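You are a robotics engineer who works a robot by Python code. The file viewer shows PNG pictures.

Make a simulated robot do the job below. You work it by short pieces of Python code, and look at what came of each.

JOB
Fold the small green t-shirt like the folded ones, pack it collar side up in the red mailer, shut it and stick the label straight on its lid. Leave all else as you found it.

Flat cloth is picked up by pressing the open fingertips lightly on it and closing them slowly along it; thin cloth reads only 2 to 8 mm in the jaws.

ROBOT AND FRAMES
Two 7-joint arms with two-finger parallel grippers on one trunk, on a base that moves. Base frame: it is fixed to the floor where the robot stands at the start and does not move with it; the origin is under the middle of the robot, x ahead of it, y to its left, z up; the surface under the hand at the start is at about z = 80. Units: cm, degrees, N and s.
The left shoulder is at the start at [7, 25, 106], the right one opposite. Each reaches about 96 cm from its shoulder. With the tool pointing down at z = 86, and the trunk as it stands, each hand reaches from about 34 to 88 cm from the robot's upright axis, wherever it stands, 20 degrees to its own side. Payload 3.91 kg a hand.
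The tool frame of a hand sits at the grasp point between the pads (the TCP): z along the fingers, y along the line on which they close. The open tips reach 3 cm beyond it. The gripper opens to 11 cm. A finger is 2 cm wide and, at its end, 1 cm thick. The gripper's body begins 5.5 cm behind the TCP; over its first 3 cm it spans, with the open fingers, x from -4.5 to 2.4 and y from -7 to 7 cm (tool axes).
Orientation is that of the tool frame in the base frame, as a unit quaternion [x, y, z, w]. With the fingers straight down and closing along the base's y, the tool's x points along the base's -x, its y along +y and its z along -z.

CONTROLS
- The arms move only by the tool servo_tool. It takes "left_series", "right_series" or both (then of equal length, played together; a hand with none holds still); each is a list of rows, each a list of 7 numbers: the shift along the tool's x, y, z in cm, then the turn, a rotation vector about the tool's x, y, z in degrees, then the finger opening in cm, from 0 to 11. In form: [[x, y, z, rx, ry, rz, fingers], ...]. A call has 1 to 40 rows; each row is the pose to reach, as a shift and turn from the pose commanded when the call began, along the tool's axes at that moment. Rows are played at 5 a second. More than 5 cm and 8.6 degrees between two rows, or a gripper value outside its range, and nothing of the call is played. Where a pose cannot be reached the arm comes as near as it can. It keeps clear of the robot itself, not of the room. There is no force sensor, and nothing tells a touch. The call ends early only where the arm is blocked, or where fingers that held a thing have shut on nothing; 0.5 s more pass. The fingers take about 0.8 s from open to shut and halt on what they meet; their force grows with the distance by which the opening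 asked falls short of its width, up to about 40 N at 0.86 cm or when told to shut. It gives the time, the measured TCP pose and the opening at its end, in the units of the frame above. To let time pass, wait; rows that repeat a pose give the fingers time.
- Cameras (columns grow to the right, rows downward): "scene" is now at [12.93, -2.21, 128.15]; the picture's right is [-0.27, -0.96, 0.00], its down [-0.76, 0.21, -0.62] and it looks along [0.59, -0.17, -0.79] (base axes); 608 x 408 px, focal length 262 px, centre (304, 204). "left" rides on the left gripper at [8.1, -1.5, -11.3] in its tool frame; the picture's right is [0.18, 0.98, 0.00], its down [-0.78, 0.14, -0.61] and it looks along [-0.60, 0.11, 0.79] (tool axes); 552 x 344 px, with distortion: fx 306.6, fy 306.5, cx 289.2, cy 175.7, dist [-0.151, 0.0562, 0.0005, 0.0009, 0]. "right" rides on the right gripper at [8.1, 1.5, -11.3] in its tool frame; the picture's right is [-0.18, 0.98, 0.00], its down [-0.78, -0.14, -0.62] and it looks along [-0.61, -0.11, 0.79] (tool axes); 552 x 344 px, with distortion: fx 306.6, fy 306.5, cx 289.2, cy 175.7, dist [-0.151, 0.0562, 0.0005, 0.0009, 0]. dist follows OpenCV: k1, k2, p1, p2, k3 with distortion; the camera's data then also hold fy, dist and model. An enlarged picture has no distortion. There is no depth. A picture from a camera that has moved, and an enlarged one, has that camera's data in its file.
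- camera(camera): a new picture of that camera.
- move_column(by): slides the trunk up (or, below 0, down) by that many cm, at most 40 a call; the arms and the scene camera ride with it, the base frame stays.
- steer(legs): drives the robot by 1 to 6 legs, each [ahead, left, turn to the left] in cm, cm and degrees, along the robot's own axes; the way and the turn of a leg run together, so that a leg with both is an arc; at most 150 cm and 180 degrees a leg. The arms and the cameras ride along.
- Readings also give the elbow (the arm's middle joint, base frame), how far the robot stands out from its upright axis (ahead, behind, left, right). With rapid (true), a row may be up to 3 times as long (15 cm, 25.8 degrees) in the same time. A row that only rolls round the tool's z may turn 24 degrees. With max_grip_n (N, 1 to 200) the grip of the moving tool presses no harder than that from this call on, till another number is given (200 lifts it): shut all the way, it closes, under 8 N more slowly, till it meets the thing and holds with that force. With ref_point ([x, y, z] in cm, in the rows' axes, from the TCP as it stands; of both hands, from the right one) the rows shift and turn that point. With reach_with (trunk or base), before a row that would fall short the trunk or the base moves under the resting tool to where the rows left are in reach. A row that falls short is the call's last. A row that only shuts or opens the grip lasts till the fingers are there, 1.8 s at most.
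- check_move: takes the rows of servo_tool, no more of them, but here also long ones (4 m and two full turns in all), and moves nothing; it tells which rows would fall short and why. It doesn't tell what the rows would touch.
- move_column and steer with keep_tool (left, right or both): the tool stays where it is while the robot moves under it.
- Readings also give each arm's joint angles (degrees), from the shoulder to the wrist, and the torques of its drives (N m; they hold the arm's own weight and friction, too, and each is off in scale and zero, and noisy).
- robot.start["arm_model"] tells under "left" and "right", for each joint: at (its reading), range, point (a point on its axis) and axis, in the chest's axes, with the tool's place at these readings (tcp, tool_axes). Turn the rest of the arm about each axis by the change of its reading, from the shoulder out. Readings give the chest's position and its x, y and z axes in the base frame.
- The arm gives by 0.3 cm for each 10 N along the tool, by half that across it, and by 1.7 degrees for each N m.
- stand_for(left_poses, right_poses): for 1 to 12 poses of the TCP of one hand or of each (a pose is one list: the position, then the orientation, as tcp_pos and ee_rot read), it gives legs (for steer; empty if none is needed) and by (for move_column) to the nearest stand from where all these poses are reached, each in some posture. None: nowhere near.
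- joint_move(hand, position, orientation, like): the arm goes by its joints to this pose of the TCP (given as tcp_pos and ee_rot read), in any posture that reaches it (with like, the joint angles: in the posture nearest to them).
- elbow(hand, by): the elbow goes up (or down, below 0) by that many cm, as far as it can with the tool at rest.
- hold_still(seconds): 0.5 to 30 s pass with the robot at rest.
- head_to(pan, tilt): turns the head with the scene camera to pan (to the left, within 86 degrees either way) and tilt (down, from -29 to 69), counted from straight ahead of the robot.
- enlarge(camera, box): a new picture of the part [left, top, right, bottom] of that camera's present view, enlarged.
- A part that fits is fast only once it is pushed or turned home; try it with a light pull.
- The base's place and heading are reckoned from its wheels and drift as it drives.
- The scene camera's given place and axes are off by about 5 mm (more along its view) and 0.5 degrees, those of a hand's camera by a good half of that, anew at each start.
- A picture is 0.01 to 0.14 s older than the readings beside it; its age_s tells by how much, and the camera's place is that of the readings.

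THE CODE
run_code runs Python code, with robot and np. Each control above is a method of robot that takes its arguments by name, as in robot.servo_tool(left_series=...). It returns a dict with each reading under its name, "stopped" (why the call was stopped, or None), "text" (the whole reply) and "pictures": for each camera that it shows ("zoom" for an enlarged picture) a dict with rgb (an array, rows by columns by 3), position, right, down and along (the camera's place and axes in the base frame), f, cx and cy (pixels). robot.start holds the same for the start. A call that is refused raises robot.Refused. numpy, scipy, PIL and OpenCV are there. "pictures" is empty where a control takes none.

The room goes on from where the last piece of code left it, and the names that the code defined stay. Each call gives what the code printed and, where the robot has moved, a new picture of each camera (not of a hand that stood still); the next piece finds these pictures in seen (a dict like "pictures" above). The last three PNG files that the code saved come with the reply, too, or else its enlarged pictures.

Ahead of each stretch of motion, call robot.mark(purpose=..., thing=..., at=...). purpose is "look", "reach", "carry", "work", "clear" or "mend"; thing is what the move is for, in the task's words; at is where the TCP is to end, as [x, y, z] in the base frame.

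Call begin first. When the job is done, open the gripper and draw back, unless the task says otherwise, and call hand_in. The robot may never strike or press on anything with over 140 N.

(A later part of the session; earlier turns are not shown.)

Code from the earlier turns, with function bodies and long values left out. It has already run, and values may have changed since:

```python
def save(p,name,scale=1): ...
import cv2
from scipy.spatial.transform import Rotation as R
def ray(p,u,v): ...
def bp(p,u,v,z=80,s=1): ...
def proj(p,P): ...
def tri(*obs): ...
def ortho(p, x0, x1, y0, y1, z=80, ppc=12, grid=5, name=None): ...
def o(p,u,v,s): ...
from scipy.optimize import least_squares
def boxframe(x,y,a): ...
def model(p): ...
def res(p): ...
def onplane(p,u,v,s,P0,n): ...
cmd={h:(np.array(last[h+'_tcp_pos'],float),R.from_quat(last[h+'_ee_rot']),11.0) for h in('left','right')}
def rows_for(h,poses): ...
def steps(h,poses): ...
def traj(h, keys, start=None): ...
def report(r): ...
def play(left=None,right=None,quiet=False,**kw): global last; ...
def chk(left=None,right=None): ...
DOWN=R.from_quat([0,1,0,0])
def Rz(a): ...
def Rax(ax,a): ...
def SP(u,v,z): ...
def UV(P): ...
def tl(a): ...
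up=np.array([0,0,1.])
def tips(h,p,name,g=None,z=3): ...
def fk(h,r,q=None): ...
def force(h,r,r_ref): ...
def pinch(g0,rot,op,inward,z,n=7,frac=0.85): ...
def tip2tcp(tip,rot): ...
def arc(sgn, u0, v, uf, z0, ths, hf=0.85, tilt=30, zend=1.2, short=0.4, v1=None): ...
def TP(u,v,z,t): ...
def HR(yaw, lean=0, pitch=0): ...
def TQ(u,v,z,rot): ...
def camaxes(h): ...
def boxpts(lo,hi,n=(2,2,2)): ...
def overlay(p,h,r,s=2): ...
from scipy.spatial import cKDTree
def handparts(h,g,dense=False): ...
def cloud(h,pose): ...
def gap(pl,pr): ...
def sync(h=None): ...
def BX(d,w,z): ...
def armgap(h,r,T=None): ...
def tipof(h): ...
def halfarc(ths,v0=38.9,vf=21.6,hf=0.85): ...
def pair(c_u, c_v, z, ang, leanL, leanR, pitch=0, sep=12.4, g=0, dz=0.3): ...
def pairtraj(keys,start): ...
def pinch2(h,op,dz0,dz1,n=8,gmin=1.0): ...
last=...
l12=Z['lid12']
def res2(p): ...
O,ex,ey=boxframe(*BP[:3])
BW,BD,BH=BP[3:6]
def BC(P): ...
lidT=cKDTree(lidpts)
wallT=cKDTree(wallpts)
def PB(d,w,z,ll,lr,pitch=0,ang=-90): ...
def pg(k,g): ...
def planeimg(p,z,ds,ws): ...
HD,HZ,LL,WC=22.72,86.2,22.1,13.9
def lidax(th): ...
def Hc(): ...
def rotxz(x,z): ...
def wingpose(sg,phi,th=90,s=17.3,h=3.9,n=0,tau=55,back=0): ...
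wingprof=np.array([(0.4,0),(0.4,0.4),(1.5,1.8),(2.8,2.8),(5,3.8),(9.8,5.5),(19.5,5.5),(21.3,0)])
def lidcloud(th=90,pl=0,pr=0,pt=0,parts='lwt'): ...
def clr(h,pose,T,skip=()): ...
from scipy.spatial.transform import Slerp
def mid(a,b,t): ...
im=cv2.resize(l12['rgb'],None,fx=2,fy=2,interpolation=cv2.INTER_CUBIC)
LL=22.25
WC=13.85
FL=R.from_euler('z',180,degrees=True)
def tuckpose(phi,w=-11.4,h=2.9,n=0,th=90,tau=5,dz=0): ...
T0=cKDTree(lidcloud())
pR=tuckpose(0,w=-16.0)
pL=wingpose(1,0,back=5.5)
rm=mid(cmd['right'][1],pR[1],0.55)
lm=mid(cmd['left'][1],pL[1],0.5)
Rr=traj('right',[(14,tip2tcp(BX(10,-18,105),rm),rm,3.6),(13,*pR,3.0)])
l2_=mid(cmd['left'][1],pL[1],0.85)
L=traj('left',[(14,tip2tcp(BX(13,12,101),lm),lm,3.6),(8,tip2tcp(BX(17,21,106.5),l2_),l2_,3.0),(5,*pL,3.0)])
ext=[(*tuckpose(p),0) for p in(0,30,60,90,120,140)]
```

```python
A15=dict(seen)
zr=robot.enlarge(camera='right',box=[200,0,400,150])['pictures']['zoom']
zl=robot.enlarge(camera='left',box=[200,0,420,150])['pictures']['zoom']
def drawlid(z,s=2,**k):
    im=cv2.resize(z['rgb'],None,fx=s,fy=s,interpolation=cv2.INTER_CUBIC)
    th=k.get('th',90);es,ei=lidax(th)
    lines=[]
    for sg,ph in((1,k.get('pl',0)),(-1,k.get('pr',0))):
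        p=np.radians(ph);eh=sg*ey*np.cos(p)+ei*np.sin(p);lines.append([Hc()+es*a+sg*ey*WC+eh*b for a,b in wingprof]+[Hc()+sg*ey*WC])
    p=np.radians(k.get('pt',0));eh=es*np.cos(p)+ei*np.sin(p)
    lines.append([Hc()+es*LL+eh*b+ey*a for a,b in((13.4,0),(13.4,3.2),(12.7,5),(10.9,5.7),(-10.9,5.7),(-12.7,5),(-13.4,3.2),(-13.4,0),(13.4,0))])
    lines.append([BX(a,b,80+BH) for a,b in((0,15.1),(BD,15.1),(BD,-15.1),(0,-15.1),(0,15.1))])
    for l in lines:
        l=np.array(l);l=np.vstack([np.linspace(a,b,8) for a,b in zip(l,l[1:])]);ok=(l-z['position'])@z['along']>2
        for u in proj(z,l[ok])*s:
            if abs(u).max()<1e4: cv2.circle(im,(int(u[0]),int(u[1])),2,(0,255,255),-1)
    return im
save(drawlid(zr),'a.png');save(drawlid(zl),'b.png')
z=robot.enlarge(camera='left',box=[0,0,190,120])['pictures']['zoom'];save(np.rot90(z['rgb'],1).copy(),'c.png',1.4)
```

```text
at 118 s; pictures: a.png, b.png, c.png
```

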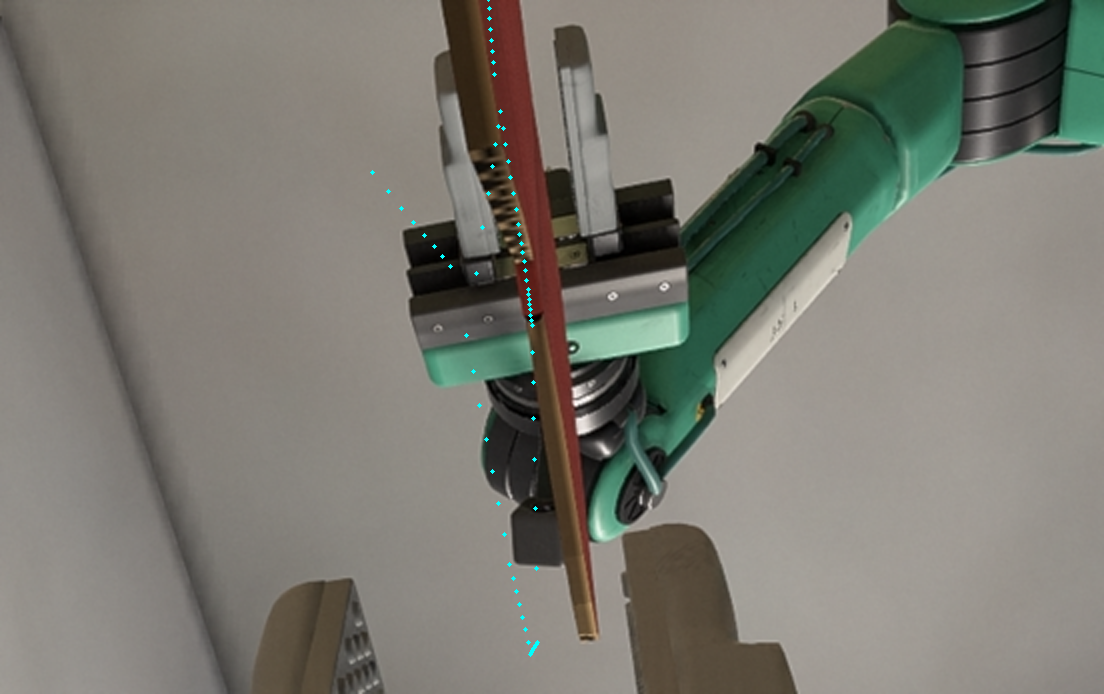

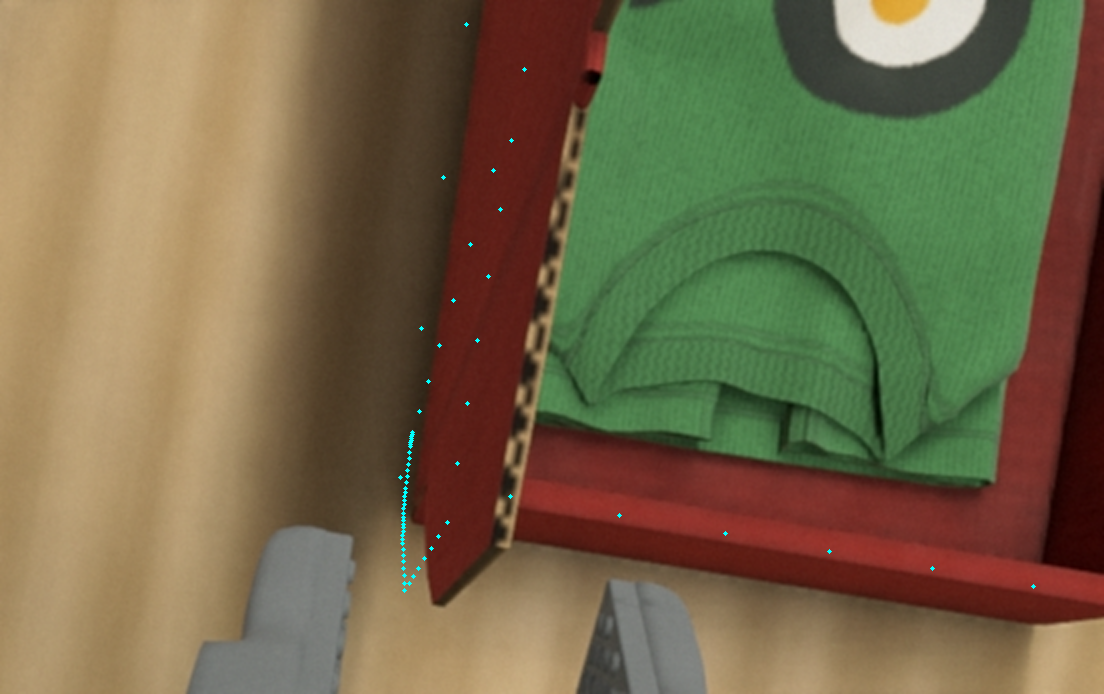

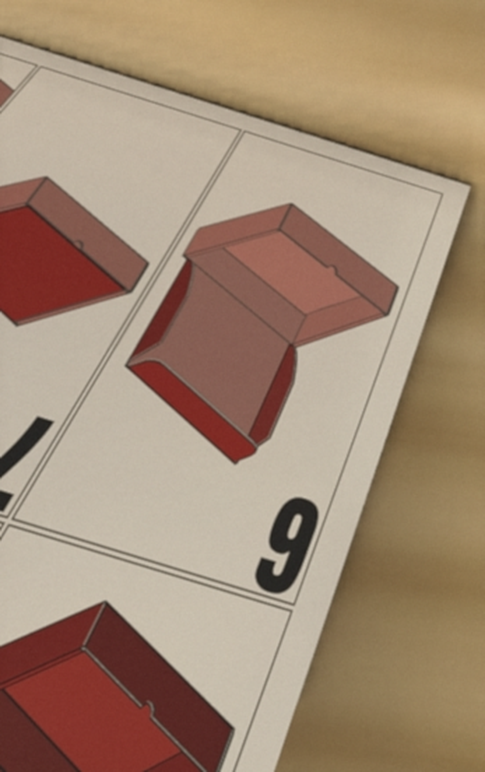

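```python
def atw(p,u,v,w,s=2): return BC(onplane(p,u,v,s,BX(0,w,80),ey))
print('R wing corner',atw(zr,485,150,-19.35),'root',atw(zr,520,262,-14),'crease',atw(zr,535,318,-14),'tuck',atw(zr,588,638,-11.3),atw(zr,583,605,-12.7))
print('L wing corner',atw(zl,503,545,19.35),'root',atw(zl,582,108,14),'crease',atw(zl,593,77,14),'low corner',atw(zl,438,603,19.35))
print('L box corner',BC(bp(zl,413,520,86.24,2)),BC(bp(zl,1030,623,86.24,2)),BC(bp(A15['left'],444,131,86.24)))
zs=robot.enlarge(camera='scene',box=[205,30,435,185])['pictures']['zoom'];im=drawlid(zs)
for h in('left','right'):
    P=np.array(last[h+'_tcp_pos']);q=R.from_quat(last[h+'_ee_rot']);g=last[h+'_opening']
    T=np.array([P+q.apply([0,sg*(g/2+.4),3]) for sg in(1,-1)])
    for u in proj(zs,T)*2: cv2.circle(im,(int(u[0]),int(u[1])),3,(255,255,0),-1)
    if h=='left': print('left tips in right cam',proj(zr,T)*2)
save(im,'a.png')
```

```text
R wing corner [ 21.8  -19.35 105.7 ] root [ 21.87 -14.   107.57] crease [ 21.8  -14.   108.25] tuck [ 21.86 -11.3  114.02] [ 21.81 -12.7  112.77]
L wing corner [ 21.73  19.35 104.48] root [ 21.86  14.   107.14] crease [ 21.89  14.   107.95] low corner [21.86 19.35 94.58]
L box corner [22.32 16.23 86.24] [ 3.17 16.22 86.24] [-0.24 15.1  86.24]
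left tips in right cam [[560.88  65.01]
 [450.42  87.78]]
at 118 s; pictures: a.png
```

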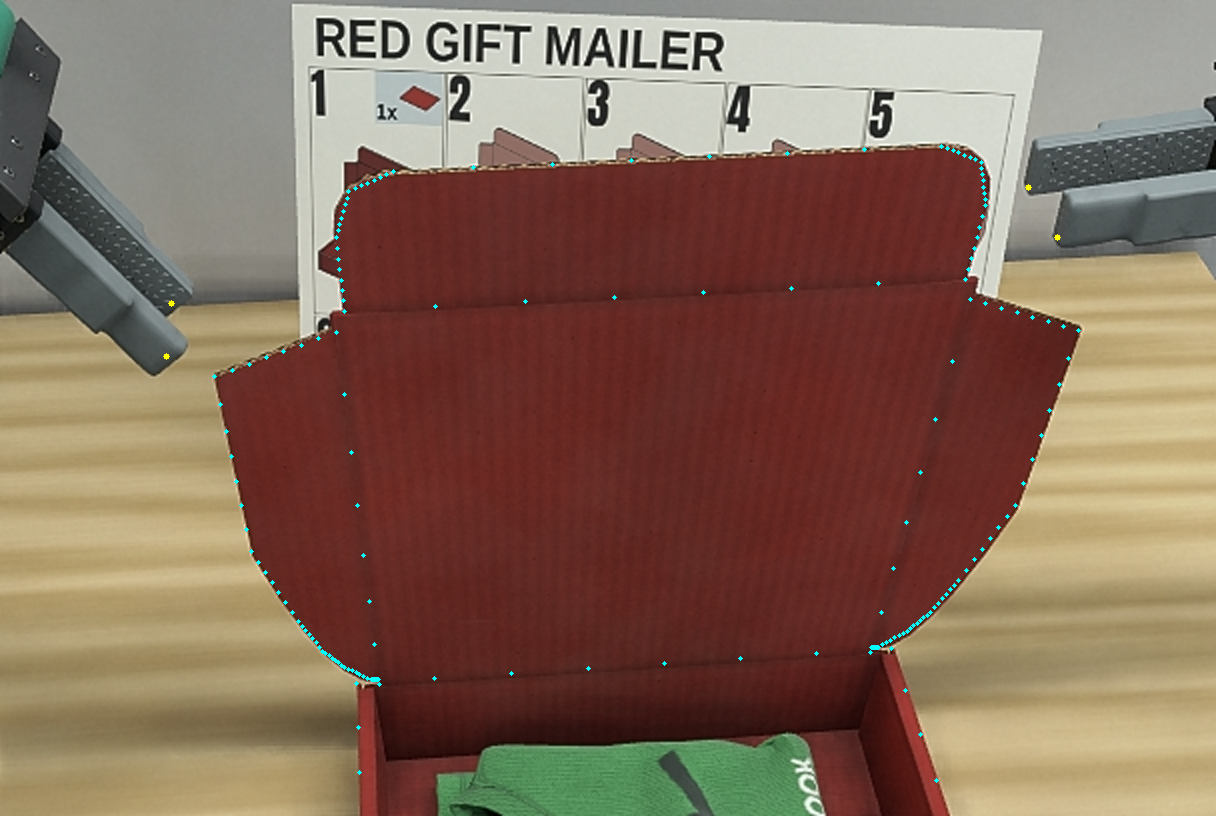

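```python
O=O-0.6*ex;HD=22.45;BD=22.6;LL=22.15
def sc(p): p=dict(p);p['position']=p['position']-0.6*ex;return p
robot.mark(purpose='work',thing="red mailer: fold the lid's front flap",at=list(map(float,tuckpose(120)[0])))
Rr=traj('right',[(3,*tuckpose(0,w=-14.2),2.4),(3,*tuckpose(0),1.6)])+[(*tuckpose(0),0)]
r=play(None,Rr,max_grip_n=8,quiet=True);print(r['right_opening'])
ref=last
def ease(a,b,n): t=np.arange(1,n+1)/n;return a+(b-a)*(0.25*t+0.75*(3*t**2-2*t**3))
Rr=[(*tuckpose(p,dz=0.1*p/120),0) for p in ease(0,120,20)]
if r['right_opening']>0.1:
    r=play(None,Rr)
    z=robot.enlarge(camera='scene',box=[225,30,455,245])['pictures']['zoom'];save(drawlid(sc(z),pt=120),'a.png')
```

```text
0.19
left pos [ 55.26 -24.19 110.52] err [-0.07 -0.05  0.06] rot err 0.1 open 3.08 elbow [32.1, 12.8, 114.81] 
   q [79.8, 33.8, -63.9, 82.8, -77.8, 83.0, -42.3] tau [24.69, 1.53, 8.08, 2.85, 0.37, -0.49, -0.2]
right pos [ 48.21 -60.63 106.84] err [ 0.04  0.   -0.03] rot err 0.2 open 1.0 elbow [8.9, -88.79, 109.99] 
   q [62.8, 57.2, -70.0, 82.9, -8.3, 62.5, -37.0] tau [27.42, 7.32, 10.53, 2.34, 0.52, -0.12, -0.2]
t 124.5 stopped None chest [-12.67, -28.81, 119.99] [-13.3, -28.88, -5.6]
at 125 s; pictures: scene, right, a.png
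```

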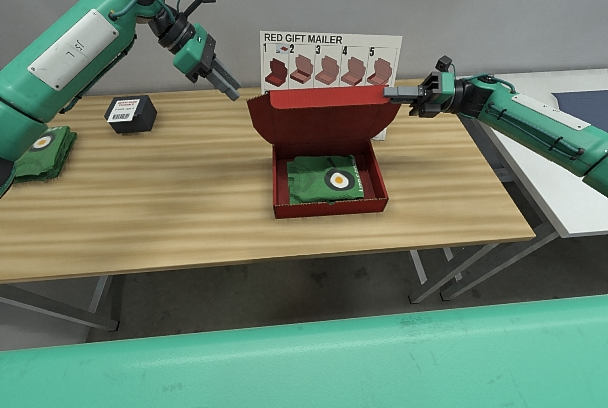

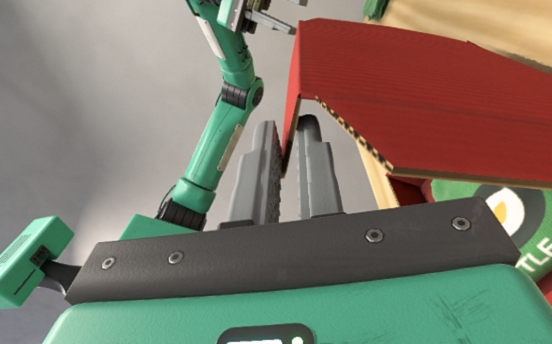

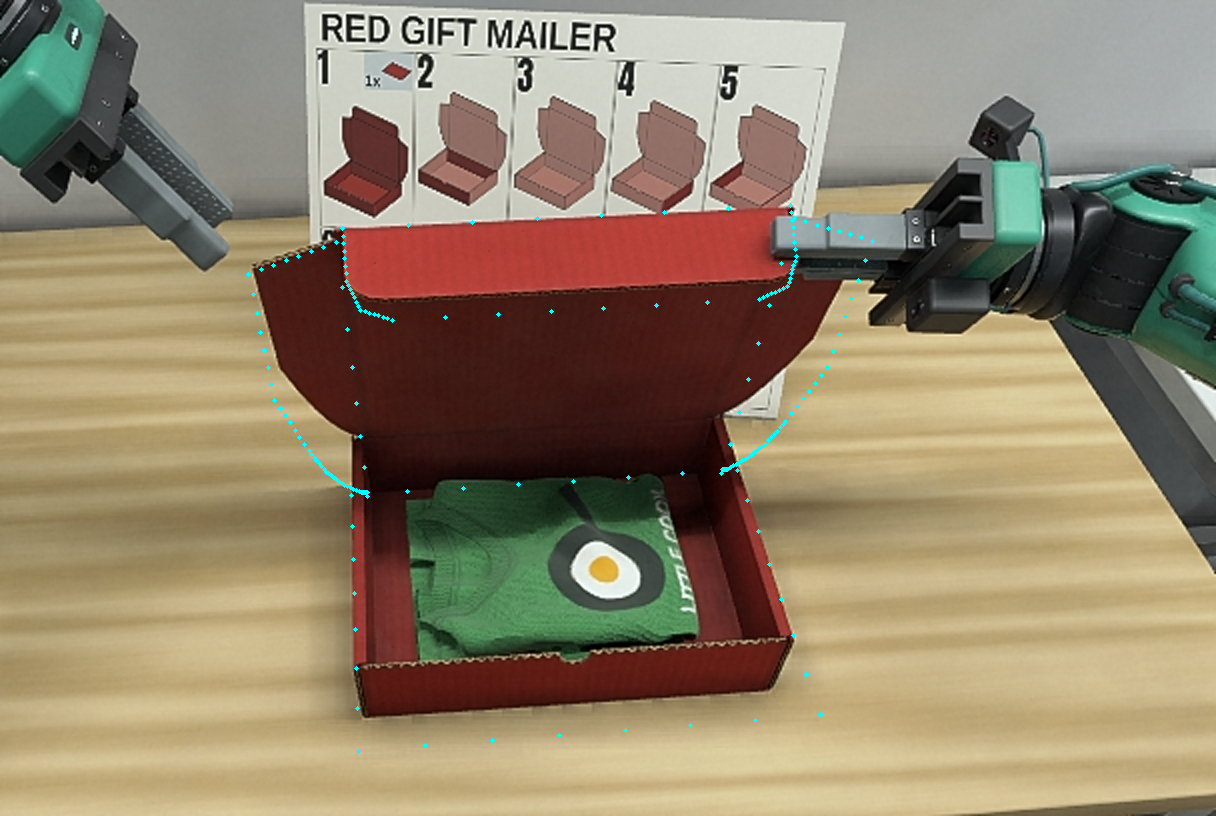

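```python
A16=dict(seen)
zs=sc(robot.enlarge(camera='scene',box=[235,70,425,230])['pictures']['zoom']);save(zs,'a.png',2.4)
zr=robot.enlarge(camera='right',box=[230,0,552,215])['pictures']['zoom'];save(zr,'b.png',2)
pl=robot.camera(camera='left')['pictures']['left'];save(pl,'c.png',2)
print(force('right',last,ref))
```

```text
[19.91 11.22  0.1 ]
at 125 s; pictures: a.png, b.png, c.png
```

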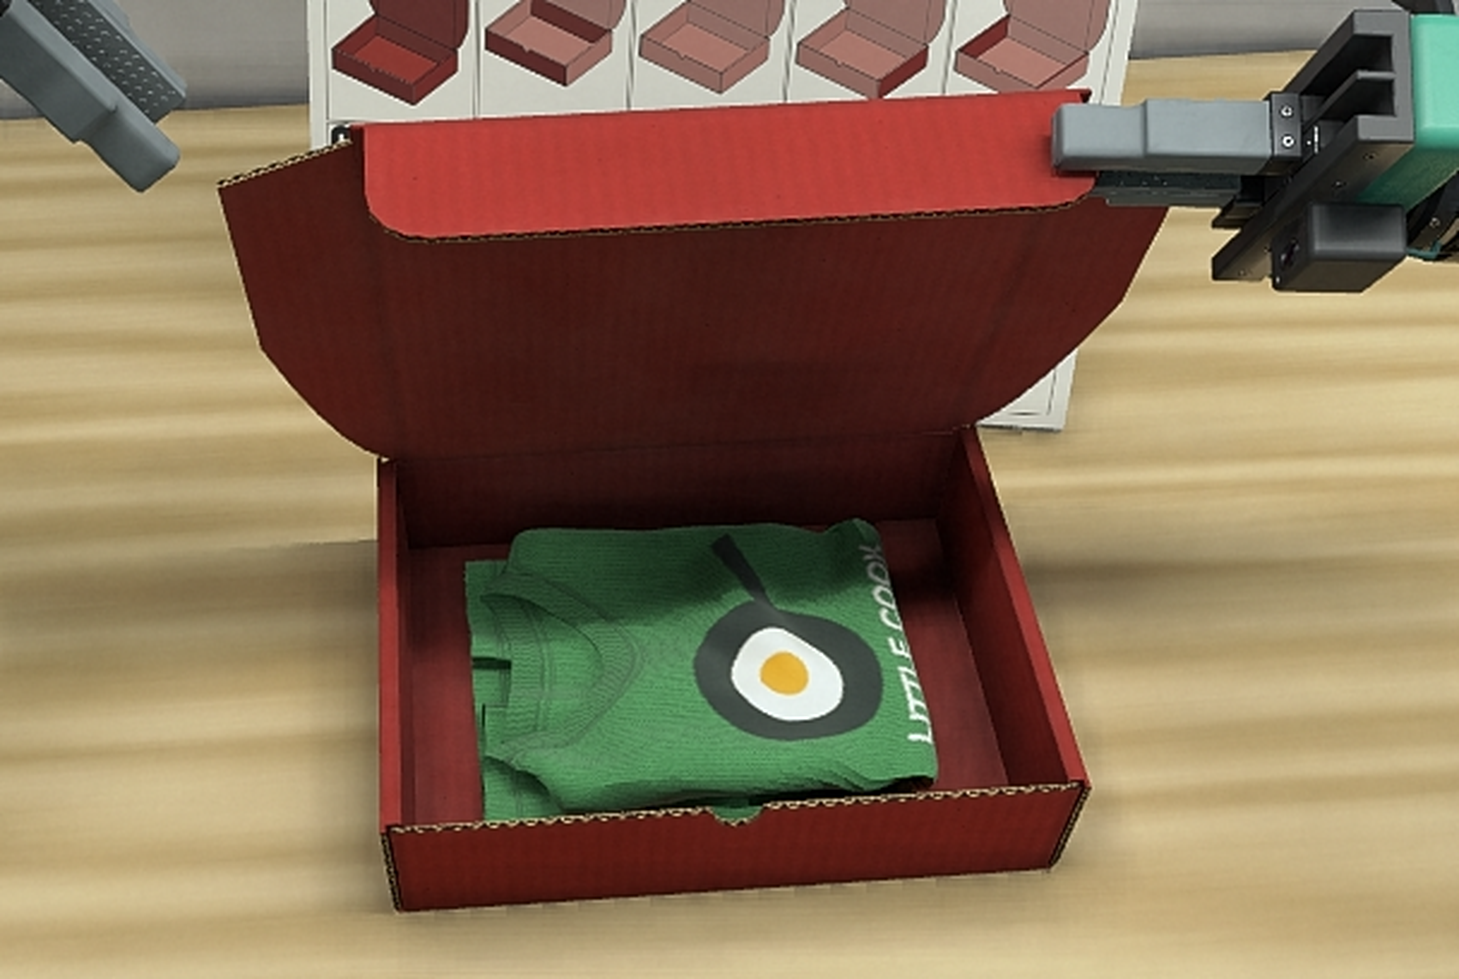

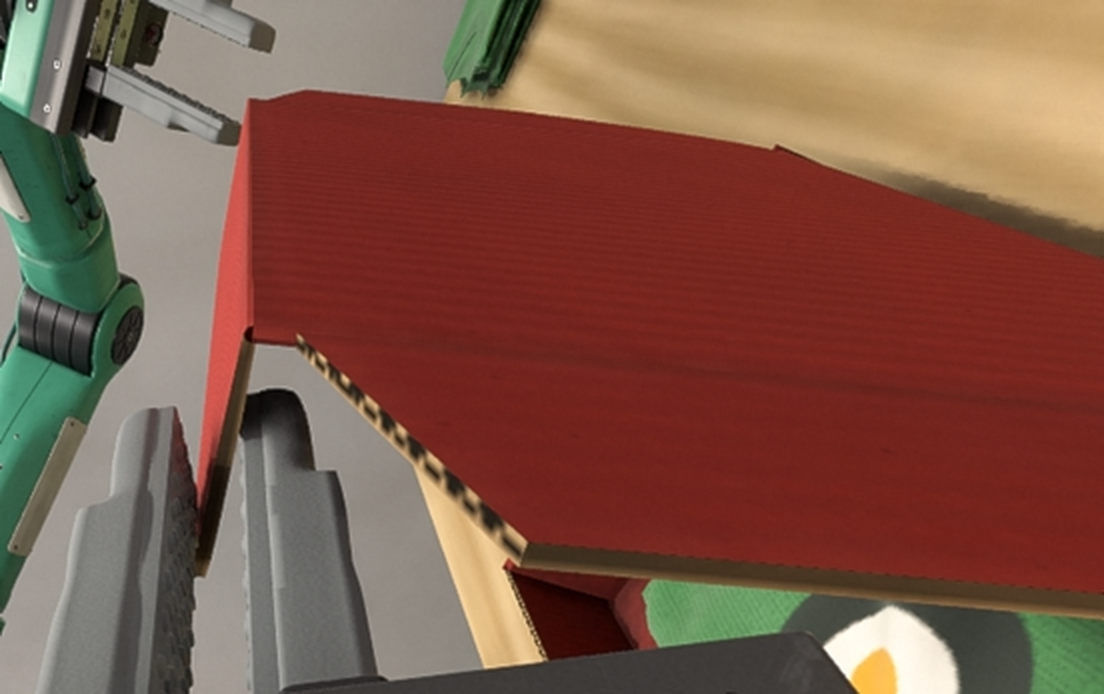

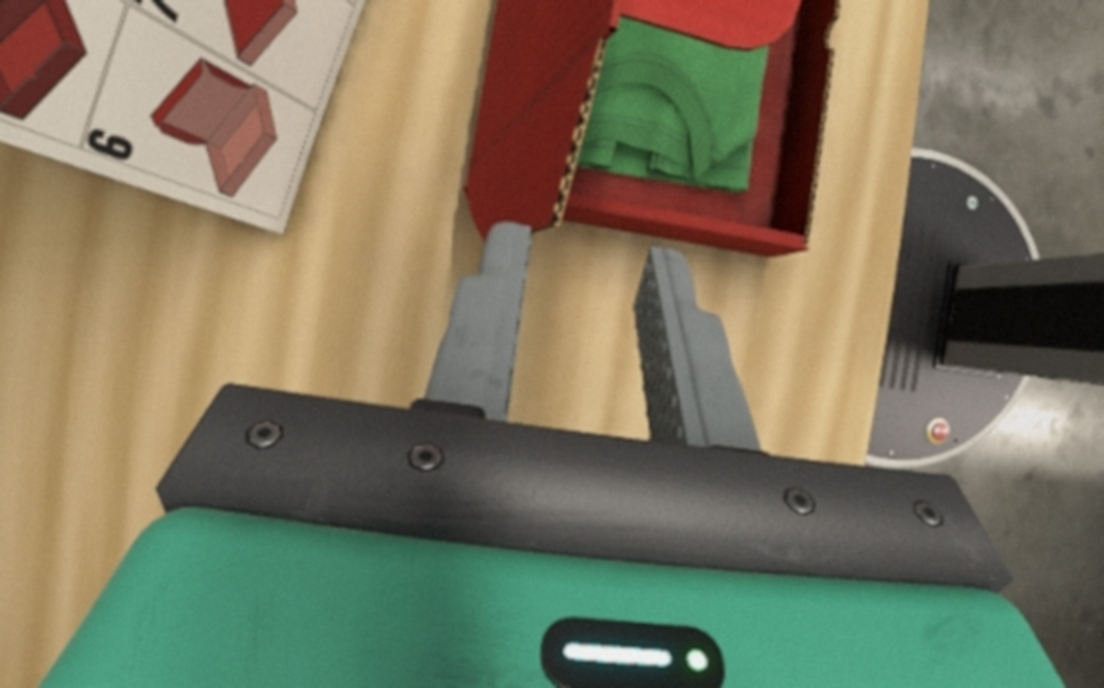

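```python
O0,ex0,ey0=O.copy(),ex.copy(),ey.copy()
def bmodel(S):
    a=np.radians(S['yaw']);e1=ex0*np.cos(a)+ey0*np.sin(a);e2=np.cross(up,e1);Oo=O0+ex0*S['d']+ey0*S['w']+up*S.get('z',0)
    t=np.radians(S.get('tilt',0));e3=up*np.cos(t)-e1*np.sin(t);e1=e1*np.cos(t)+up*np.sin(t)  # +tilt: back end up
    P=lambda d,w,h:Oo+e1*d+e2*w+e3*h
    t=np.radians(S['th']);es=-e1*np.cos(t)+e3*np.sin(t);ei=-e1*np.sin(t)-e3*np.cos(t);H=P(HD,0,6.2)
    m=dict(FLb=P(0,15.1,0),FRb=P(0,-15.1,0),BLb=P(BD,15.1,0),BRb=P(BD,-15.1,0),FLt=P(0,15.1,BH),FRt=P(0,-15.1,BH),BLt=P(BD,15.1,BH),BRt=P(BD,-15.1,BH),LL=H+es*LL+e2*14,LR=H+es*LL-e2*14)
    for k,sg in(('L',1),('R',-1)):
        p=np.radians(S['p'+k.lower()]);eh=sg*e2*np.cos(p)+ei*np.sin(p)
        m['W'+k+'c']=H+es*19.5+sg*e2*WC+eh*5.5;m['W'+k+'l']=H+es*9.8+sg*e2*WC+eh*5.5
    p=np.radians(S['pt']);eh=es*np.cos(p)+ei*np.sin(p)
    m['T']=(H+es*LL+eh*5.75+e2*11,H+es*LL+eh*5.75-e2*11);m['TL'],m['TR']=m['T'];m['C']=(m['LL'],m['LR'])
    return m
def bfit(S0,free,obs):
    def res(x):
        S=dict(S0,**dict(zip(free,x)));m=bmodel(S);out=[]
        for n,c,u,v,s in obs:
            q=np.array([u,v])/s
            if isinstance(m[n],tuple):
                a,b=proj(c,np.array(m[n]));t=(b-a)/np.linalg.norm(b-a);dist=np.linalg.norm(m[n][0]-c['position']);out.append([((q-a)[0]*t[1]-(q-a)[1]*t[0])/c['f']*dist])
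            else: out.append((proj(c,m[n])[0]-q)/c['f']*np.linalg.norm(m[n]-c['position']))
        return np.concatenate(out)
    f=least_squares(res,[S0[k] for k in free]);S=dict(S0,**dict(zip(free,f.x)));print({k:round(float(v),2) for k,v in S.items()},'\n',f.fun);return S
def setbox(S):
    global O,ex,ey,lidT,wallT
    a=np.radians(S['yaw']);ex=ex0*np.cos(a)+ey0*np.sin(a);ey=np.cross(up,ex);O=O0+ex0*S['d']+ey0*S['w']
    wallT=cKDTree(np.array([BX(d,w,z) for z in np.linspace(80,80+BH,14) for d,w in [(d,w) for d in(0,.3,BD) for w in np.linspace(-15,15,70)]+[(d,w) for d in np.linspace(0,BD,50) for w in(-15.1,-14.2,14.2,15.1)]]))
S=dict(d=7,w=0,yaw=0,z=0,tilt=0,th=70,pl=0,pr=0,pt=80)
ob=[('FLb',zs,395,911,2.4),('FRb',zs,1058,868,2.4),('FLt',zs,381,828,2.4),('FRt',zs,1090,783,2.4),('BLt',zs,378,461,2.4),('BRt',zs,975,427,2.4),('LL',zs,349,127,2.4),('LR',zs,1090,90,2.4),('WLc',zs,219,185,2.4),('WLl',zs,261,346,2.4),('WRl',zs,1121,303,2.4),('T',zs,430,240,2.4),('T',zs,1040,208,2.4),
 ('LR',zr,250,335,2),('LL',zr,251,101,2),('WRc',zr,524,552,2),('TR',zr,202,574,2),('WLc',pl,557,226,2),('FLt',pl,808,248,2),('TL',pl,770,48,2)]
S=bfit(S,['d','w','yaw','z','tilt','th','pt','pl','pr'],ob)
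print(BC(bp(zs,1062,432,80,2.4)),BC(bp(pl,283,233,80,2)))
```

```text
{'d': 6.14, 'w': 0.32, 'yaw': -0.88, 'z': 0.37, 'tilt': -0.94, 'th': 74.59, 'pl': 1.26, 'pr': 0.81, 'pt': 91.25} 
 [-0.21 -0.12 -0.27 -0.07 -0.19 -0.01 -0.1   0.05 -0.17 -0.02 -0.21  0.15 -0.08  0.05  0.05  0.28 -0.16  0.16 -0.19  0.03 -0.07  0.06  0.51  0.66 -0.11 -0.2
 -0.34 -0.4   0.03 -0.03  0.36 -0.5  -0.14 -0.16  0.12  0.11  0.55 -1.82]
[ 34.79 -23.1   80.  ] [42.14 19.1  80.  ]
at 125 s; pictures: none, as the robot has not moved
```

```python
S=bfit(dict(S,z=0,tilt=0,pl=0,pr=0),['d','w','yaw','th','pt'],ob[:-1]);setbox(S)
def BR(yaw,lean=0,pitch=0): # like HR but in the box's axes
    return Rax(ey,-pitch)*Rax(ex,-lean)*Rz(yaw+np.degrees(np.arctan2(ex[1],ex[0])))*DOWN
def BT(d,w,z,rot): return tip2tcp(BX(d,w,z),rot),rot
rw=BR(90,30)
robot.mark(purpose='mend',thing='red mailer: hold its front wall and draw it back to its place',at=list(map(float,BT(0.1,5,84.4,rw)[0])))
L=traj('left',[(7,*BT(5,17,102,BR(90,33)),2.4),(6,*BT(0.2,7.0,89.5,rw),2.2),(4,*BT(0.1,5.8,87.2,rw),2.2)])
T1=cKDTree(lidcloud(S['th'],0,0,S['pt']));print([clr('left',a,T1)[0] for a in L],steps('left',L));chk(L)
r=play(L)
z=robot.enlarge(camera='left',box=[150,0,450,220])['pictures']['zoom'];save(drawlid(z,th=S['th'],pt=S['pt']),'a.png')
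```

```text
{'d': 6.31, 'w': 0.1, 'yaw': -0.65, 'z': 0.0, 'tilt': 0.0, 'th': 75.15, 'pl': 0.0, 'pr': 0.0, 'pt': 84.69} 
 [ 0.03 -0.03 -0.21 -0.08  0.06  0.18 -0.01  0.16 -0.04 -0.04 -0.12  0.04  0.09  0.16  0.2   0.32 -0.01  0.16 -0.05 -0.02  0.03 -0.07  0.15  0.24 -0.08 -0.12
 -0.36 -0.21  0.14 -0.03 -0.24 -0.45 -0.1  -0.29 -0.03 -0.07]
[2.82, 2.22, 3.02, 4.78, 5.32, 6.09, 6.98, 6.16, 4.87, 4.85, 5.18, 6.0, 6.85, 6.89, 6.72, 6.65, 6.63] (np.float64(3.500735268729867), np.float64(0.6725345059430117))
every row is in reach
left pos [ 37.08 -37.73  89.85] err [-0.03 -0.06  0.05] rot err 0.2 open 2.16 elbow [30.92, 8.21, 104.31] 
   q [64.1, 26.6, -79.5, 106.1, -105.0, 65.5, -15.4] tau [19.5, 0.2, 8.16, 4.22, 0.05, -0.54, -0.18]
right pos [ 48.22 -60.59 106.81] err [ 0.05  0.04 -0.06] rot err 0.4 open 1.0 elbow [8.98, -88.81, 109.98] 
   q [62.8, 57.1, -70.1, 82.9, -8.3, 62.4, -36.9] tau [28.42, 7.95, 10.45, 1.94, 0.48, -0.1, -0.13]
t 128.2 stopped None chest [-12.72, -28.86, 119.96] [-13.3, -28.88, -5.6]
at 128 s; pictures: scene, left, a.png
```

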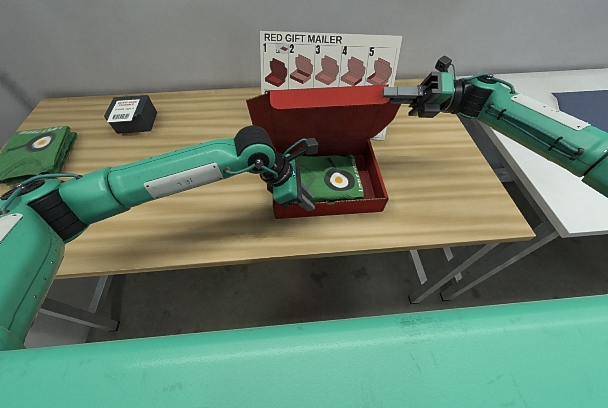

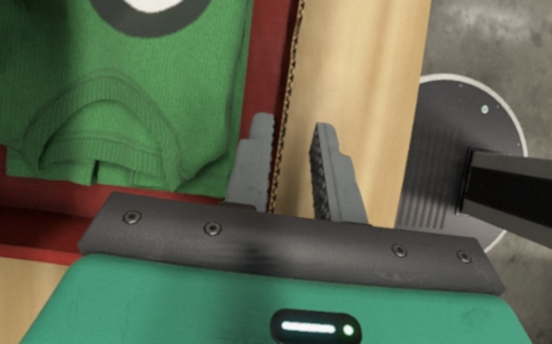

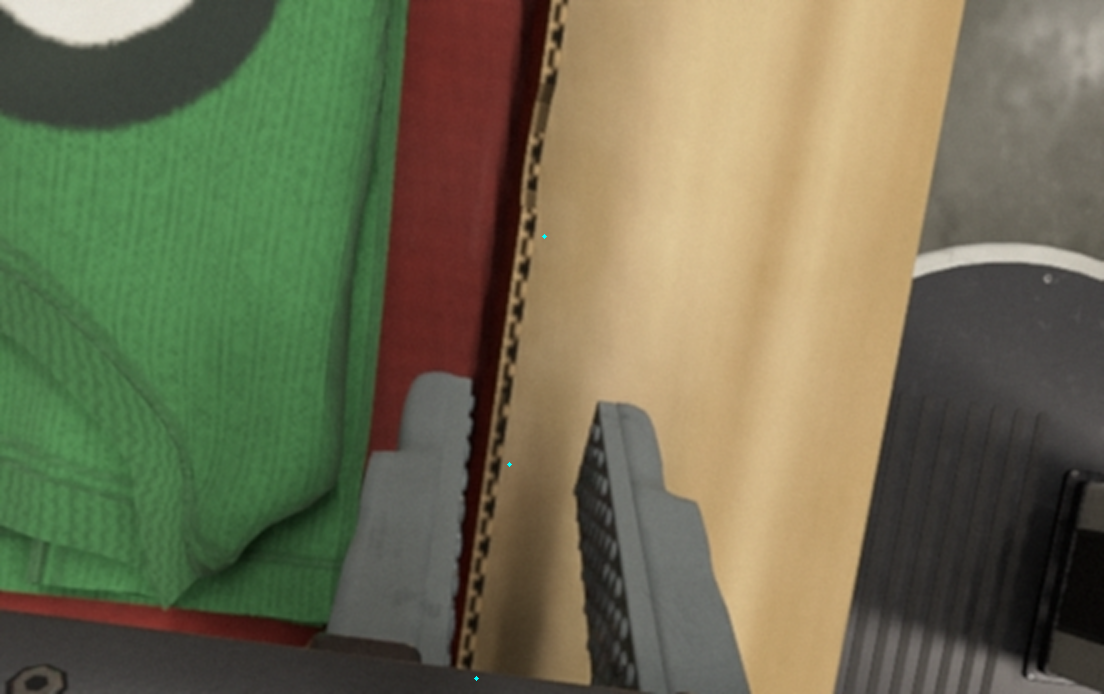

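```python
L=traj('left',[(4,*BT(0.3,5.0,84.4,rw),1.8)])+[(*BT(0.3,5.0,84.4,rw),0)]
r=play(L,max_grip_n=15,quiet=True);print(r['left_opening'])
S=dict(S,d=0,w=0,yaw=0,th=90,pt=120);setbox(S)
rw=BR(90,30)
L=traj('left',[(9,*BT(0.3,5.0,84.4,rw),0)])
r=play(L,[cmd['right']]*9,max_grip_n=15)
zs=sc(robot.enlarge(camera='scene',box=[225,30,455,245])['pictures']['zoom']);save(drawlid(zs,pt=120),'a.png')
zr=robot.enlarge(camera='right',box=[230,0,552,215])['pictures']['zoom'];save(drawlid(zr,pt=120),'b.png')
```

```text
0.27
left pos [ 30.78 -37.99  87.11] err [-0.08 -0.02  0.11] rot err 0.4 open 0.27 elbow [29.52, 8.5, 101.81] 
   q [59.7, 26.9, -82.6, 114.2, -115.0, 64.8, -5.7] tau [17.64, -0.37, 6.04, 5.63, 0.51, -0.44, -0.34]
right pos [ 48.24 -60.61 106.75] err [ 0.07  0.02 -0.12] rot err 0.3 open 0.32 elbow [8.92, -88.81, 110.0] 
   q [62.8, 57.2, -70.1, 83.0, -8.5, 62.1, -36.9] tau [30.01, 8.39, 12.07, 1.28, 0.87, -0.14, -0.23]
t 133.0 stopped None chest [-12.71, -28.87, 119.95] [-13.3, -28.88, -5.6]
at 133 s; pictures: scene, right, left, a.png, b.png
```

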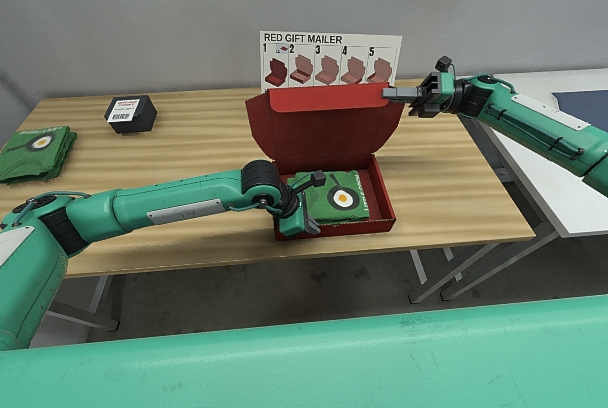

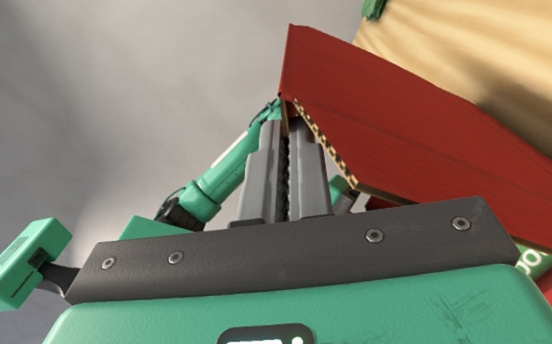

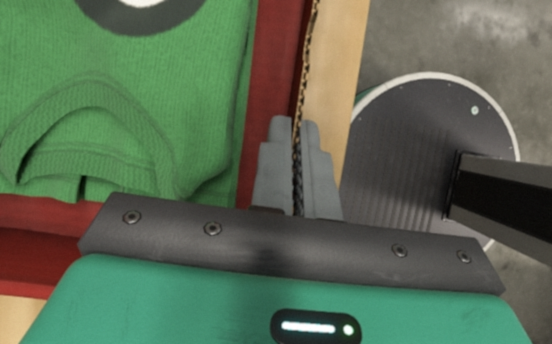

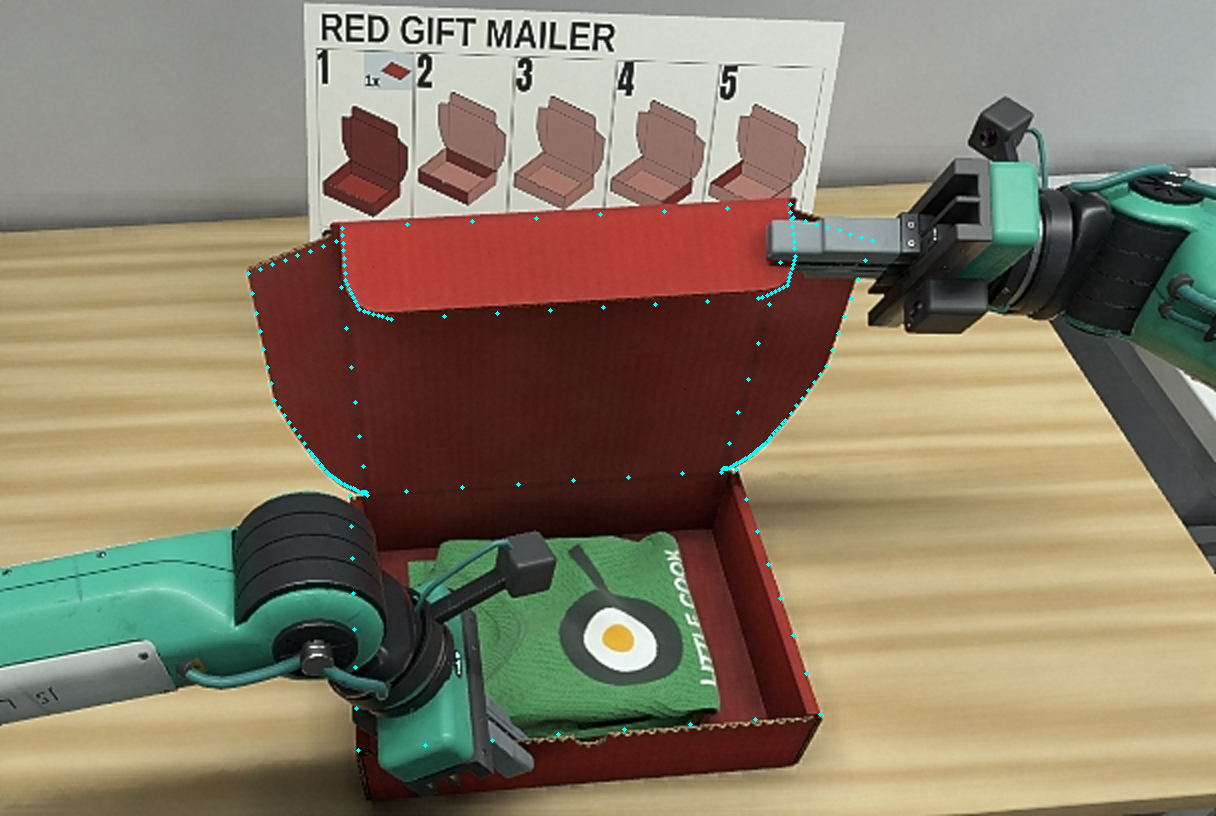

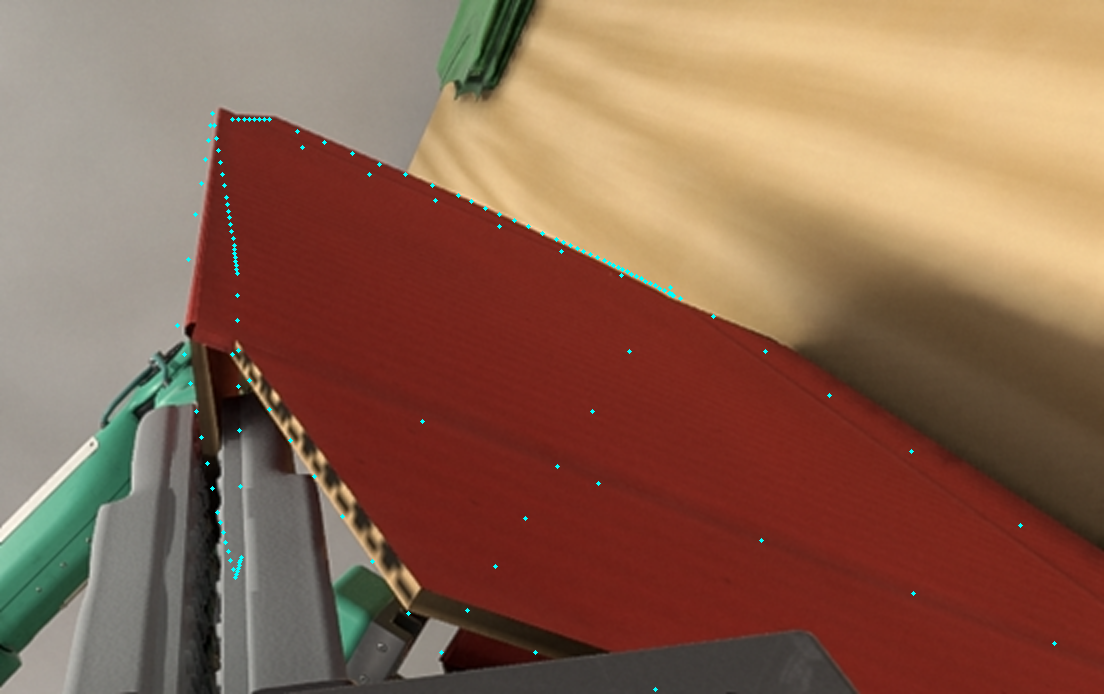

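```python
robot.mark(purpose='work',thing="red mailer: let the front flap spring back",at=list(map(float,tuckpose(102)[0])))
Rr=traj('right',[(5,*tuckpose(103,n=0.6),3.4)]);Rr+=[Rr[-1]]*2
r=play(None,Rr)
zs=sc(robot.enlarge(camera='scene',box=[235,50,425,180])['pictures']['zoom']);save(drawlid(zs,pt=90),'a.png')
zr=robot.enlarge(camera='right',box=[180,0,502,215])['pictures']['zoom'];save(drawlid(zr,pt=90),'b.png')
```

```text
left pos [ 30.75 -38.02  87.09] err [-0.11 -0.05  0.09] rot err 0.3 open 0.27 elbow [29.52, 8.5, 101.81] 
   q [59.6, 26.8, -82.6, 114.0, -115.0, 64.6, -5.9] tau [18.79, -1.4, 7.85, 4.62, 0.19, -0.64, -0.26]
right pos [ 47.71 -60.55 108.18] err [ 0.01  0.04 -0.04] rot err 0.2 open 3.43 elbow [8.5, -89.5, 111.99] 
   q [67.3, 59.1, -75.0, 85.3, -6.5, 60.4, -20.2] tau [27.49, 5.45, 10.28, 0.86, 0.47, -0.01, -0.03]
t 134.5 stopped None chest [-12.74, -28.84, 120.07] [-13.3, -28.88, -5.6]
at 135 s; pictures: scene, right, a.png, b.png
```

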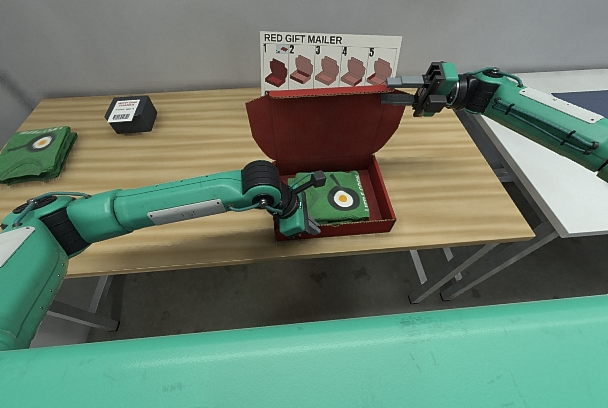

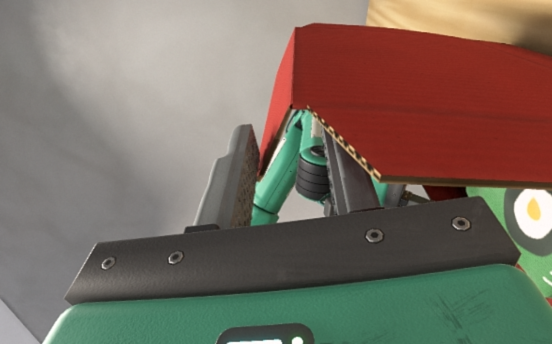

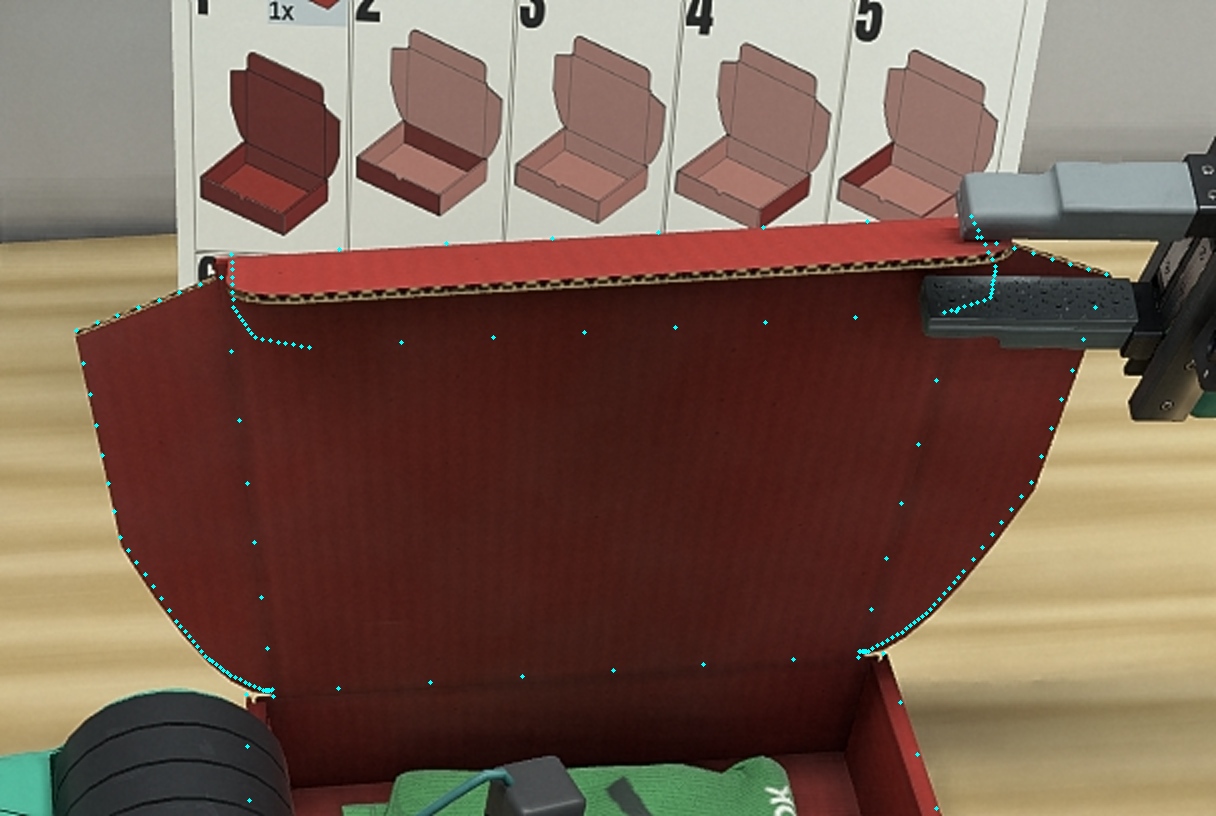

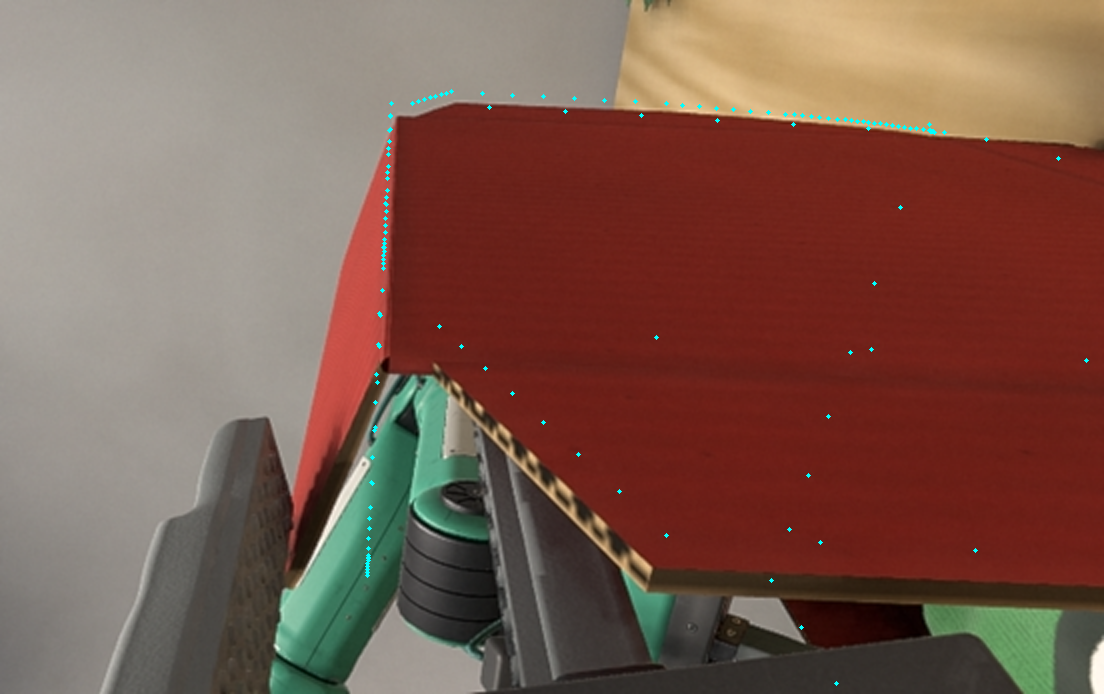

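```python
S=dict(S,th=89,pt=68)
TAU=52
def wp(sg,phi,th=90,**k):
    k.setdefault('tau',TAU);return wingpose(sg,phi,th,**k)
T1=cKDTree(np.vstack([lidcloud(88,0,0,72),lidcloud(90,0,0,55,'t')]))
pLw=wp(1,0,89,back=4.8);pRw=wp(-1,0,89,back=4.8)
out=tuckpose(100,w=-16.5,n=0.8,h=3.0)
rm=mid(out[1],pRw[1],0.55)
Rr=traj('right',[(4,*out,3.4),(9,tip2tcp(BX(20.6,-20.2,110),rm),rm,3.0),(8,*pRw,2.6)])
L=traj('left',[(3,*BT(0.3,5.0,84.6,rw),1.8),(4,*BT(0.5,7.5,89.5,rw),2.2),(8,*BT(13,22.5,104.5,BR(90,35)),2.6),(6,*pLw,2.6)])
for h,s in(('left',L),('right',Rr)): print(h,steps(h,s),[clr(h,a,T1)[0] for a in s])
seq=[(0,90,0),(30,90,0),(60,90,0),(97,90,0),(97,75,0),(97,60,0),(97,47,0),(97,34,0),(97,34,5)]
eL=[(*wp(1,p,t,back=b),0.3) for p,t,b in seq];eR=[(*wp(-1,p,t,back=b),0.3) for p,t,b in seq]
chk(L+eL,Rr+eR)
for (p,t,b),a,c in zip(seq,eL,eR):
    print(p,t,b,gap(a,c),clr('left',a,cKDTree(np.vstack([lidcloud(t,p,p,72,'lt'),lidcloud(t,p,p,55,'t')]))),clr('left',a,wallT),cloud('left',a)[0][:,2].min().round(1))
```

```text
left (np.float64(3.8958274639580264), np.float64(0.8260014370636842)) [12.06, 12.04, 12.01, 11.89, 11.65, 11.49, 11.61, 11.43, 10.06, 9.19, 8.63, 8.85, 8.76, 8.36, 6.8, 5.23, 3.59, 2.32, 2.13, 2.27, 2.33]
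right (np.float64(1.5179405614424104), np.float64(7.850696506494624)) [0.13, 0.66, 0.94, 0.94, 0.84, 0.8, 1.0, 1.51, 1.82, 2.05, 2.34, 2.64, 2.84, 2.94, 3.01, 2.92, 2.83, 2.81, 2.75, 2.52, 2.33]
left hand would fall short: row 29, 30 (row 29: joint 3, 6 at its end (1 is at the shoulder); short by 2.4 cm and 7.0 degrees; another posture of the arm reaches the last pose; with reach_with the robot looks for a place from which the rows are in reach)
right hand would fall short: row 27, 28, 29, 30 (row 27: joint 5 at its end (1 is at the shoulder); short by 2.7 cm and 8.0 degrees; another posture of the arm reaches the last pose; with reach_with the robot looks for a place from which the rows are in reach)
0 90 0 (np.float64(33.92), 'f2', 'f1') (2.97, 'f1') (16.99, 'f2') 102.9
30 90 0 (np.float64(31.84), 'f1', 'f2') (2.99, 'f2') (16.78, 'f1') 102.9
60 90 0 (np.float64(24.55), 'body', 'body') (3.04, 'f2') (16.64, 'f1') 102.9
97 90 0 (np.float64(11.9), 'ball', 'ball') (1.8, 'body') (16.64, 'f2') 102.9
97 75 0 (np.float64(11.9), 'ball', 'ball') (1.8, 'body') (14.83, 'f2') 101.1
97 60 0 (np.float64(11.9), 'ball', 'ball') (1.8, 'body') (12.01, 'f2') 98.2
97 47 0 (np.float64(11.9), 'ball', 'ball') (1.8, 'body') (7.25, 'back') 93.1
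97 34 0 (np.float64(11.9), 'ball', 'ball') (1.8, 'body') (3.39, 'back') 85.4
97 34 5 (np.float64(11.15), 'ball', 'ball') (1.92, 'f1') (4.9, 'f2') 85.1
at 135 s; pictures: scene
```

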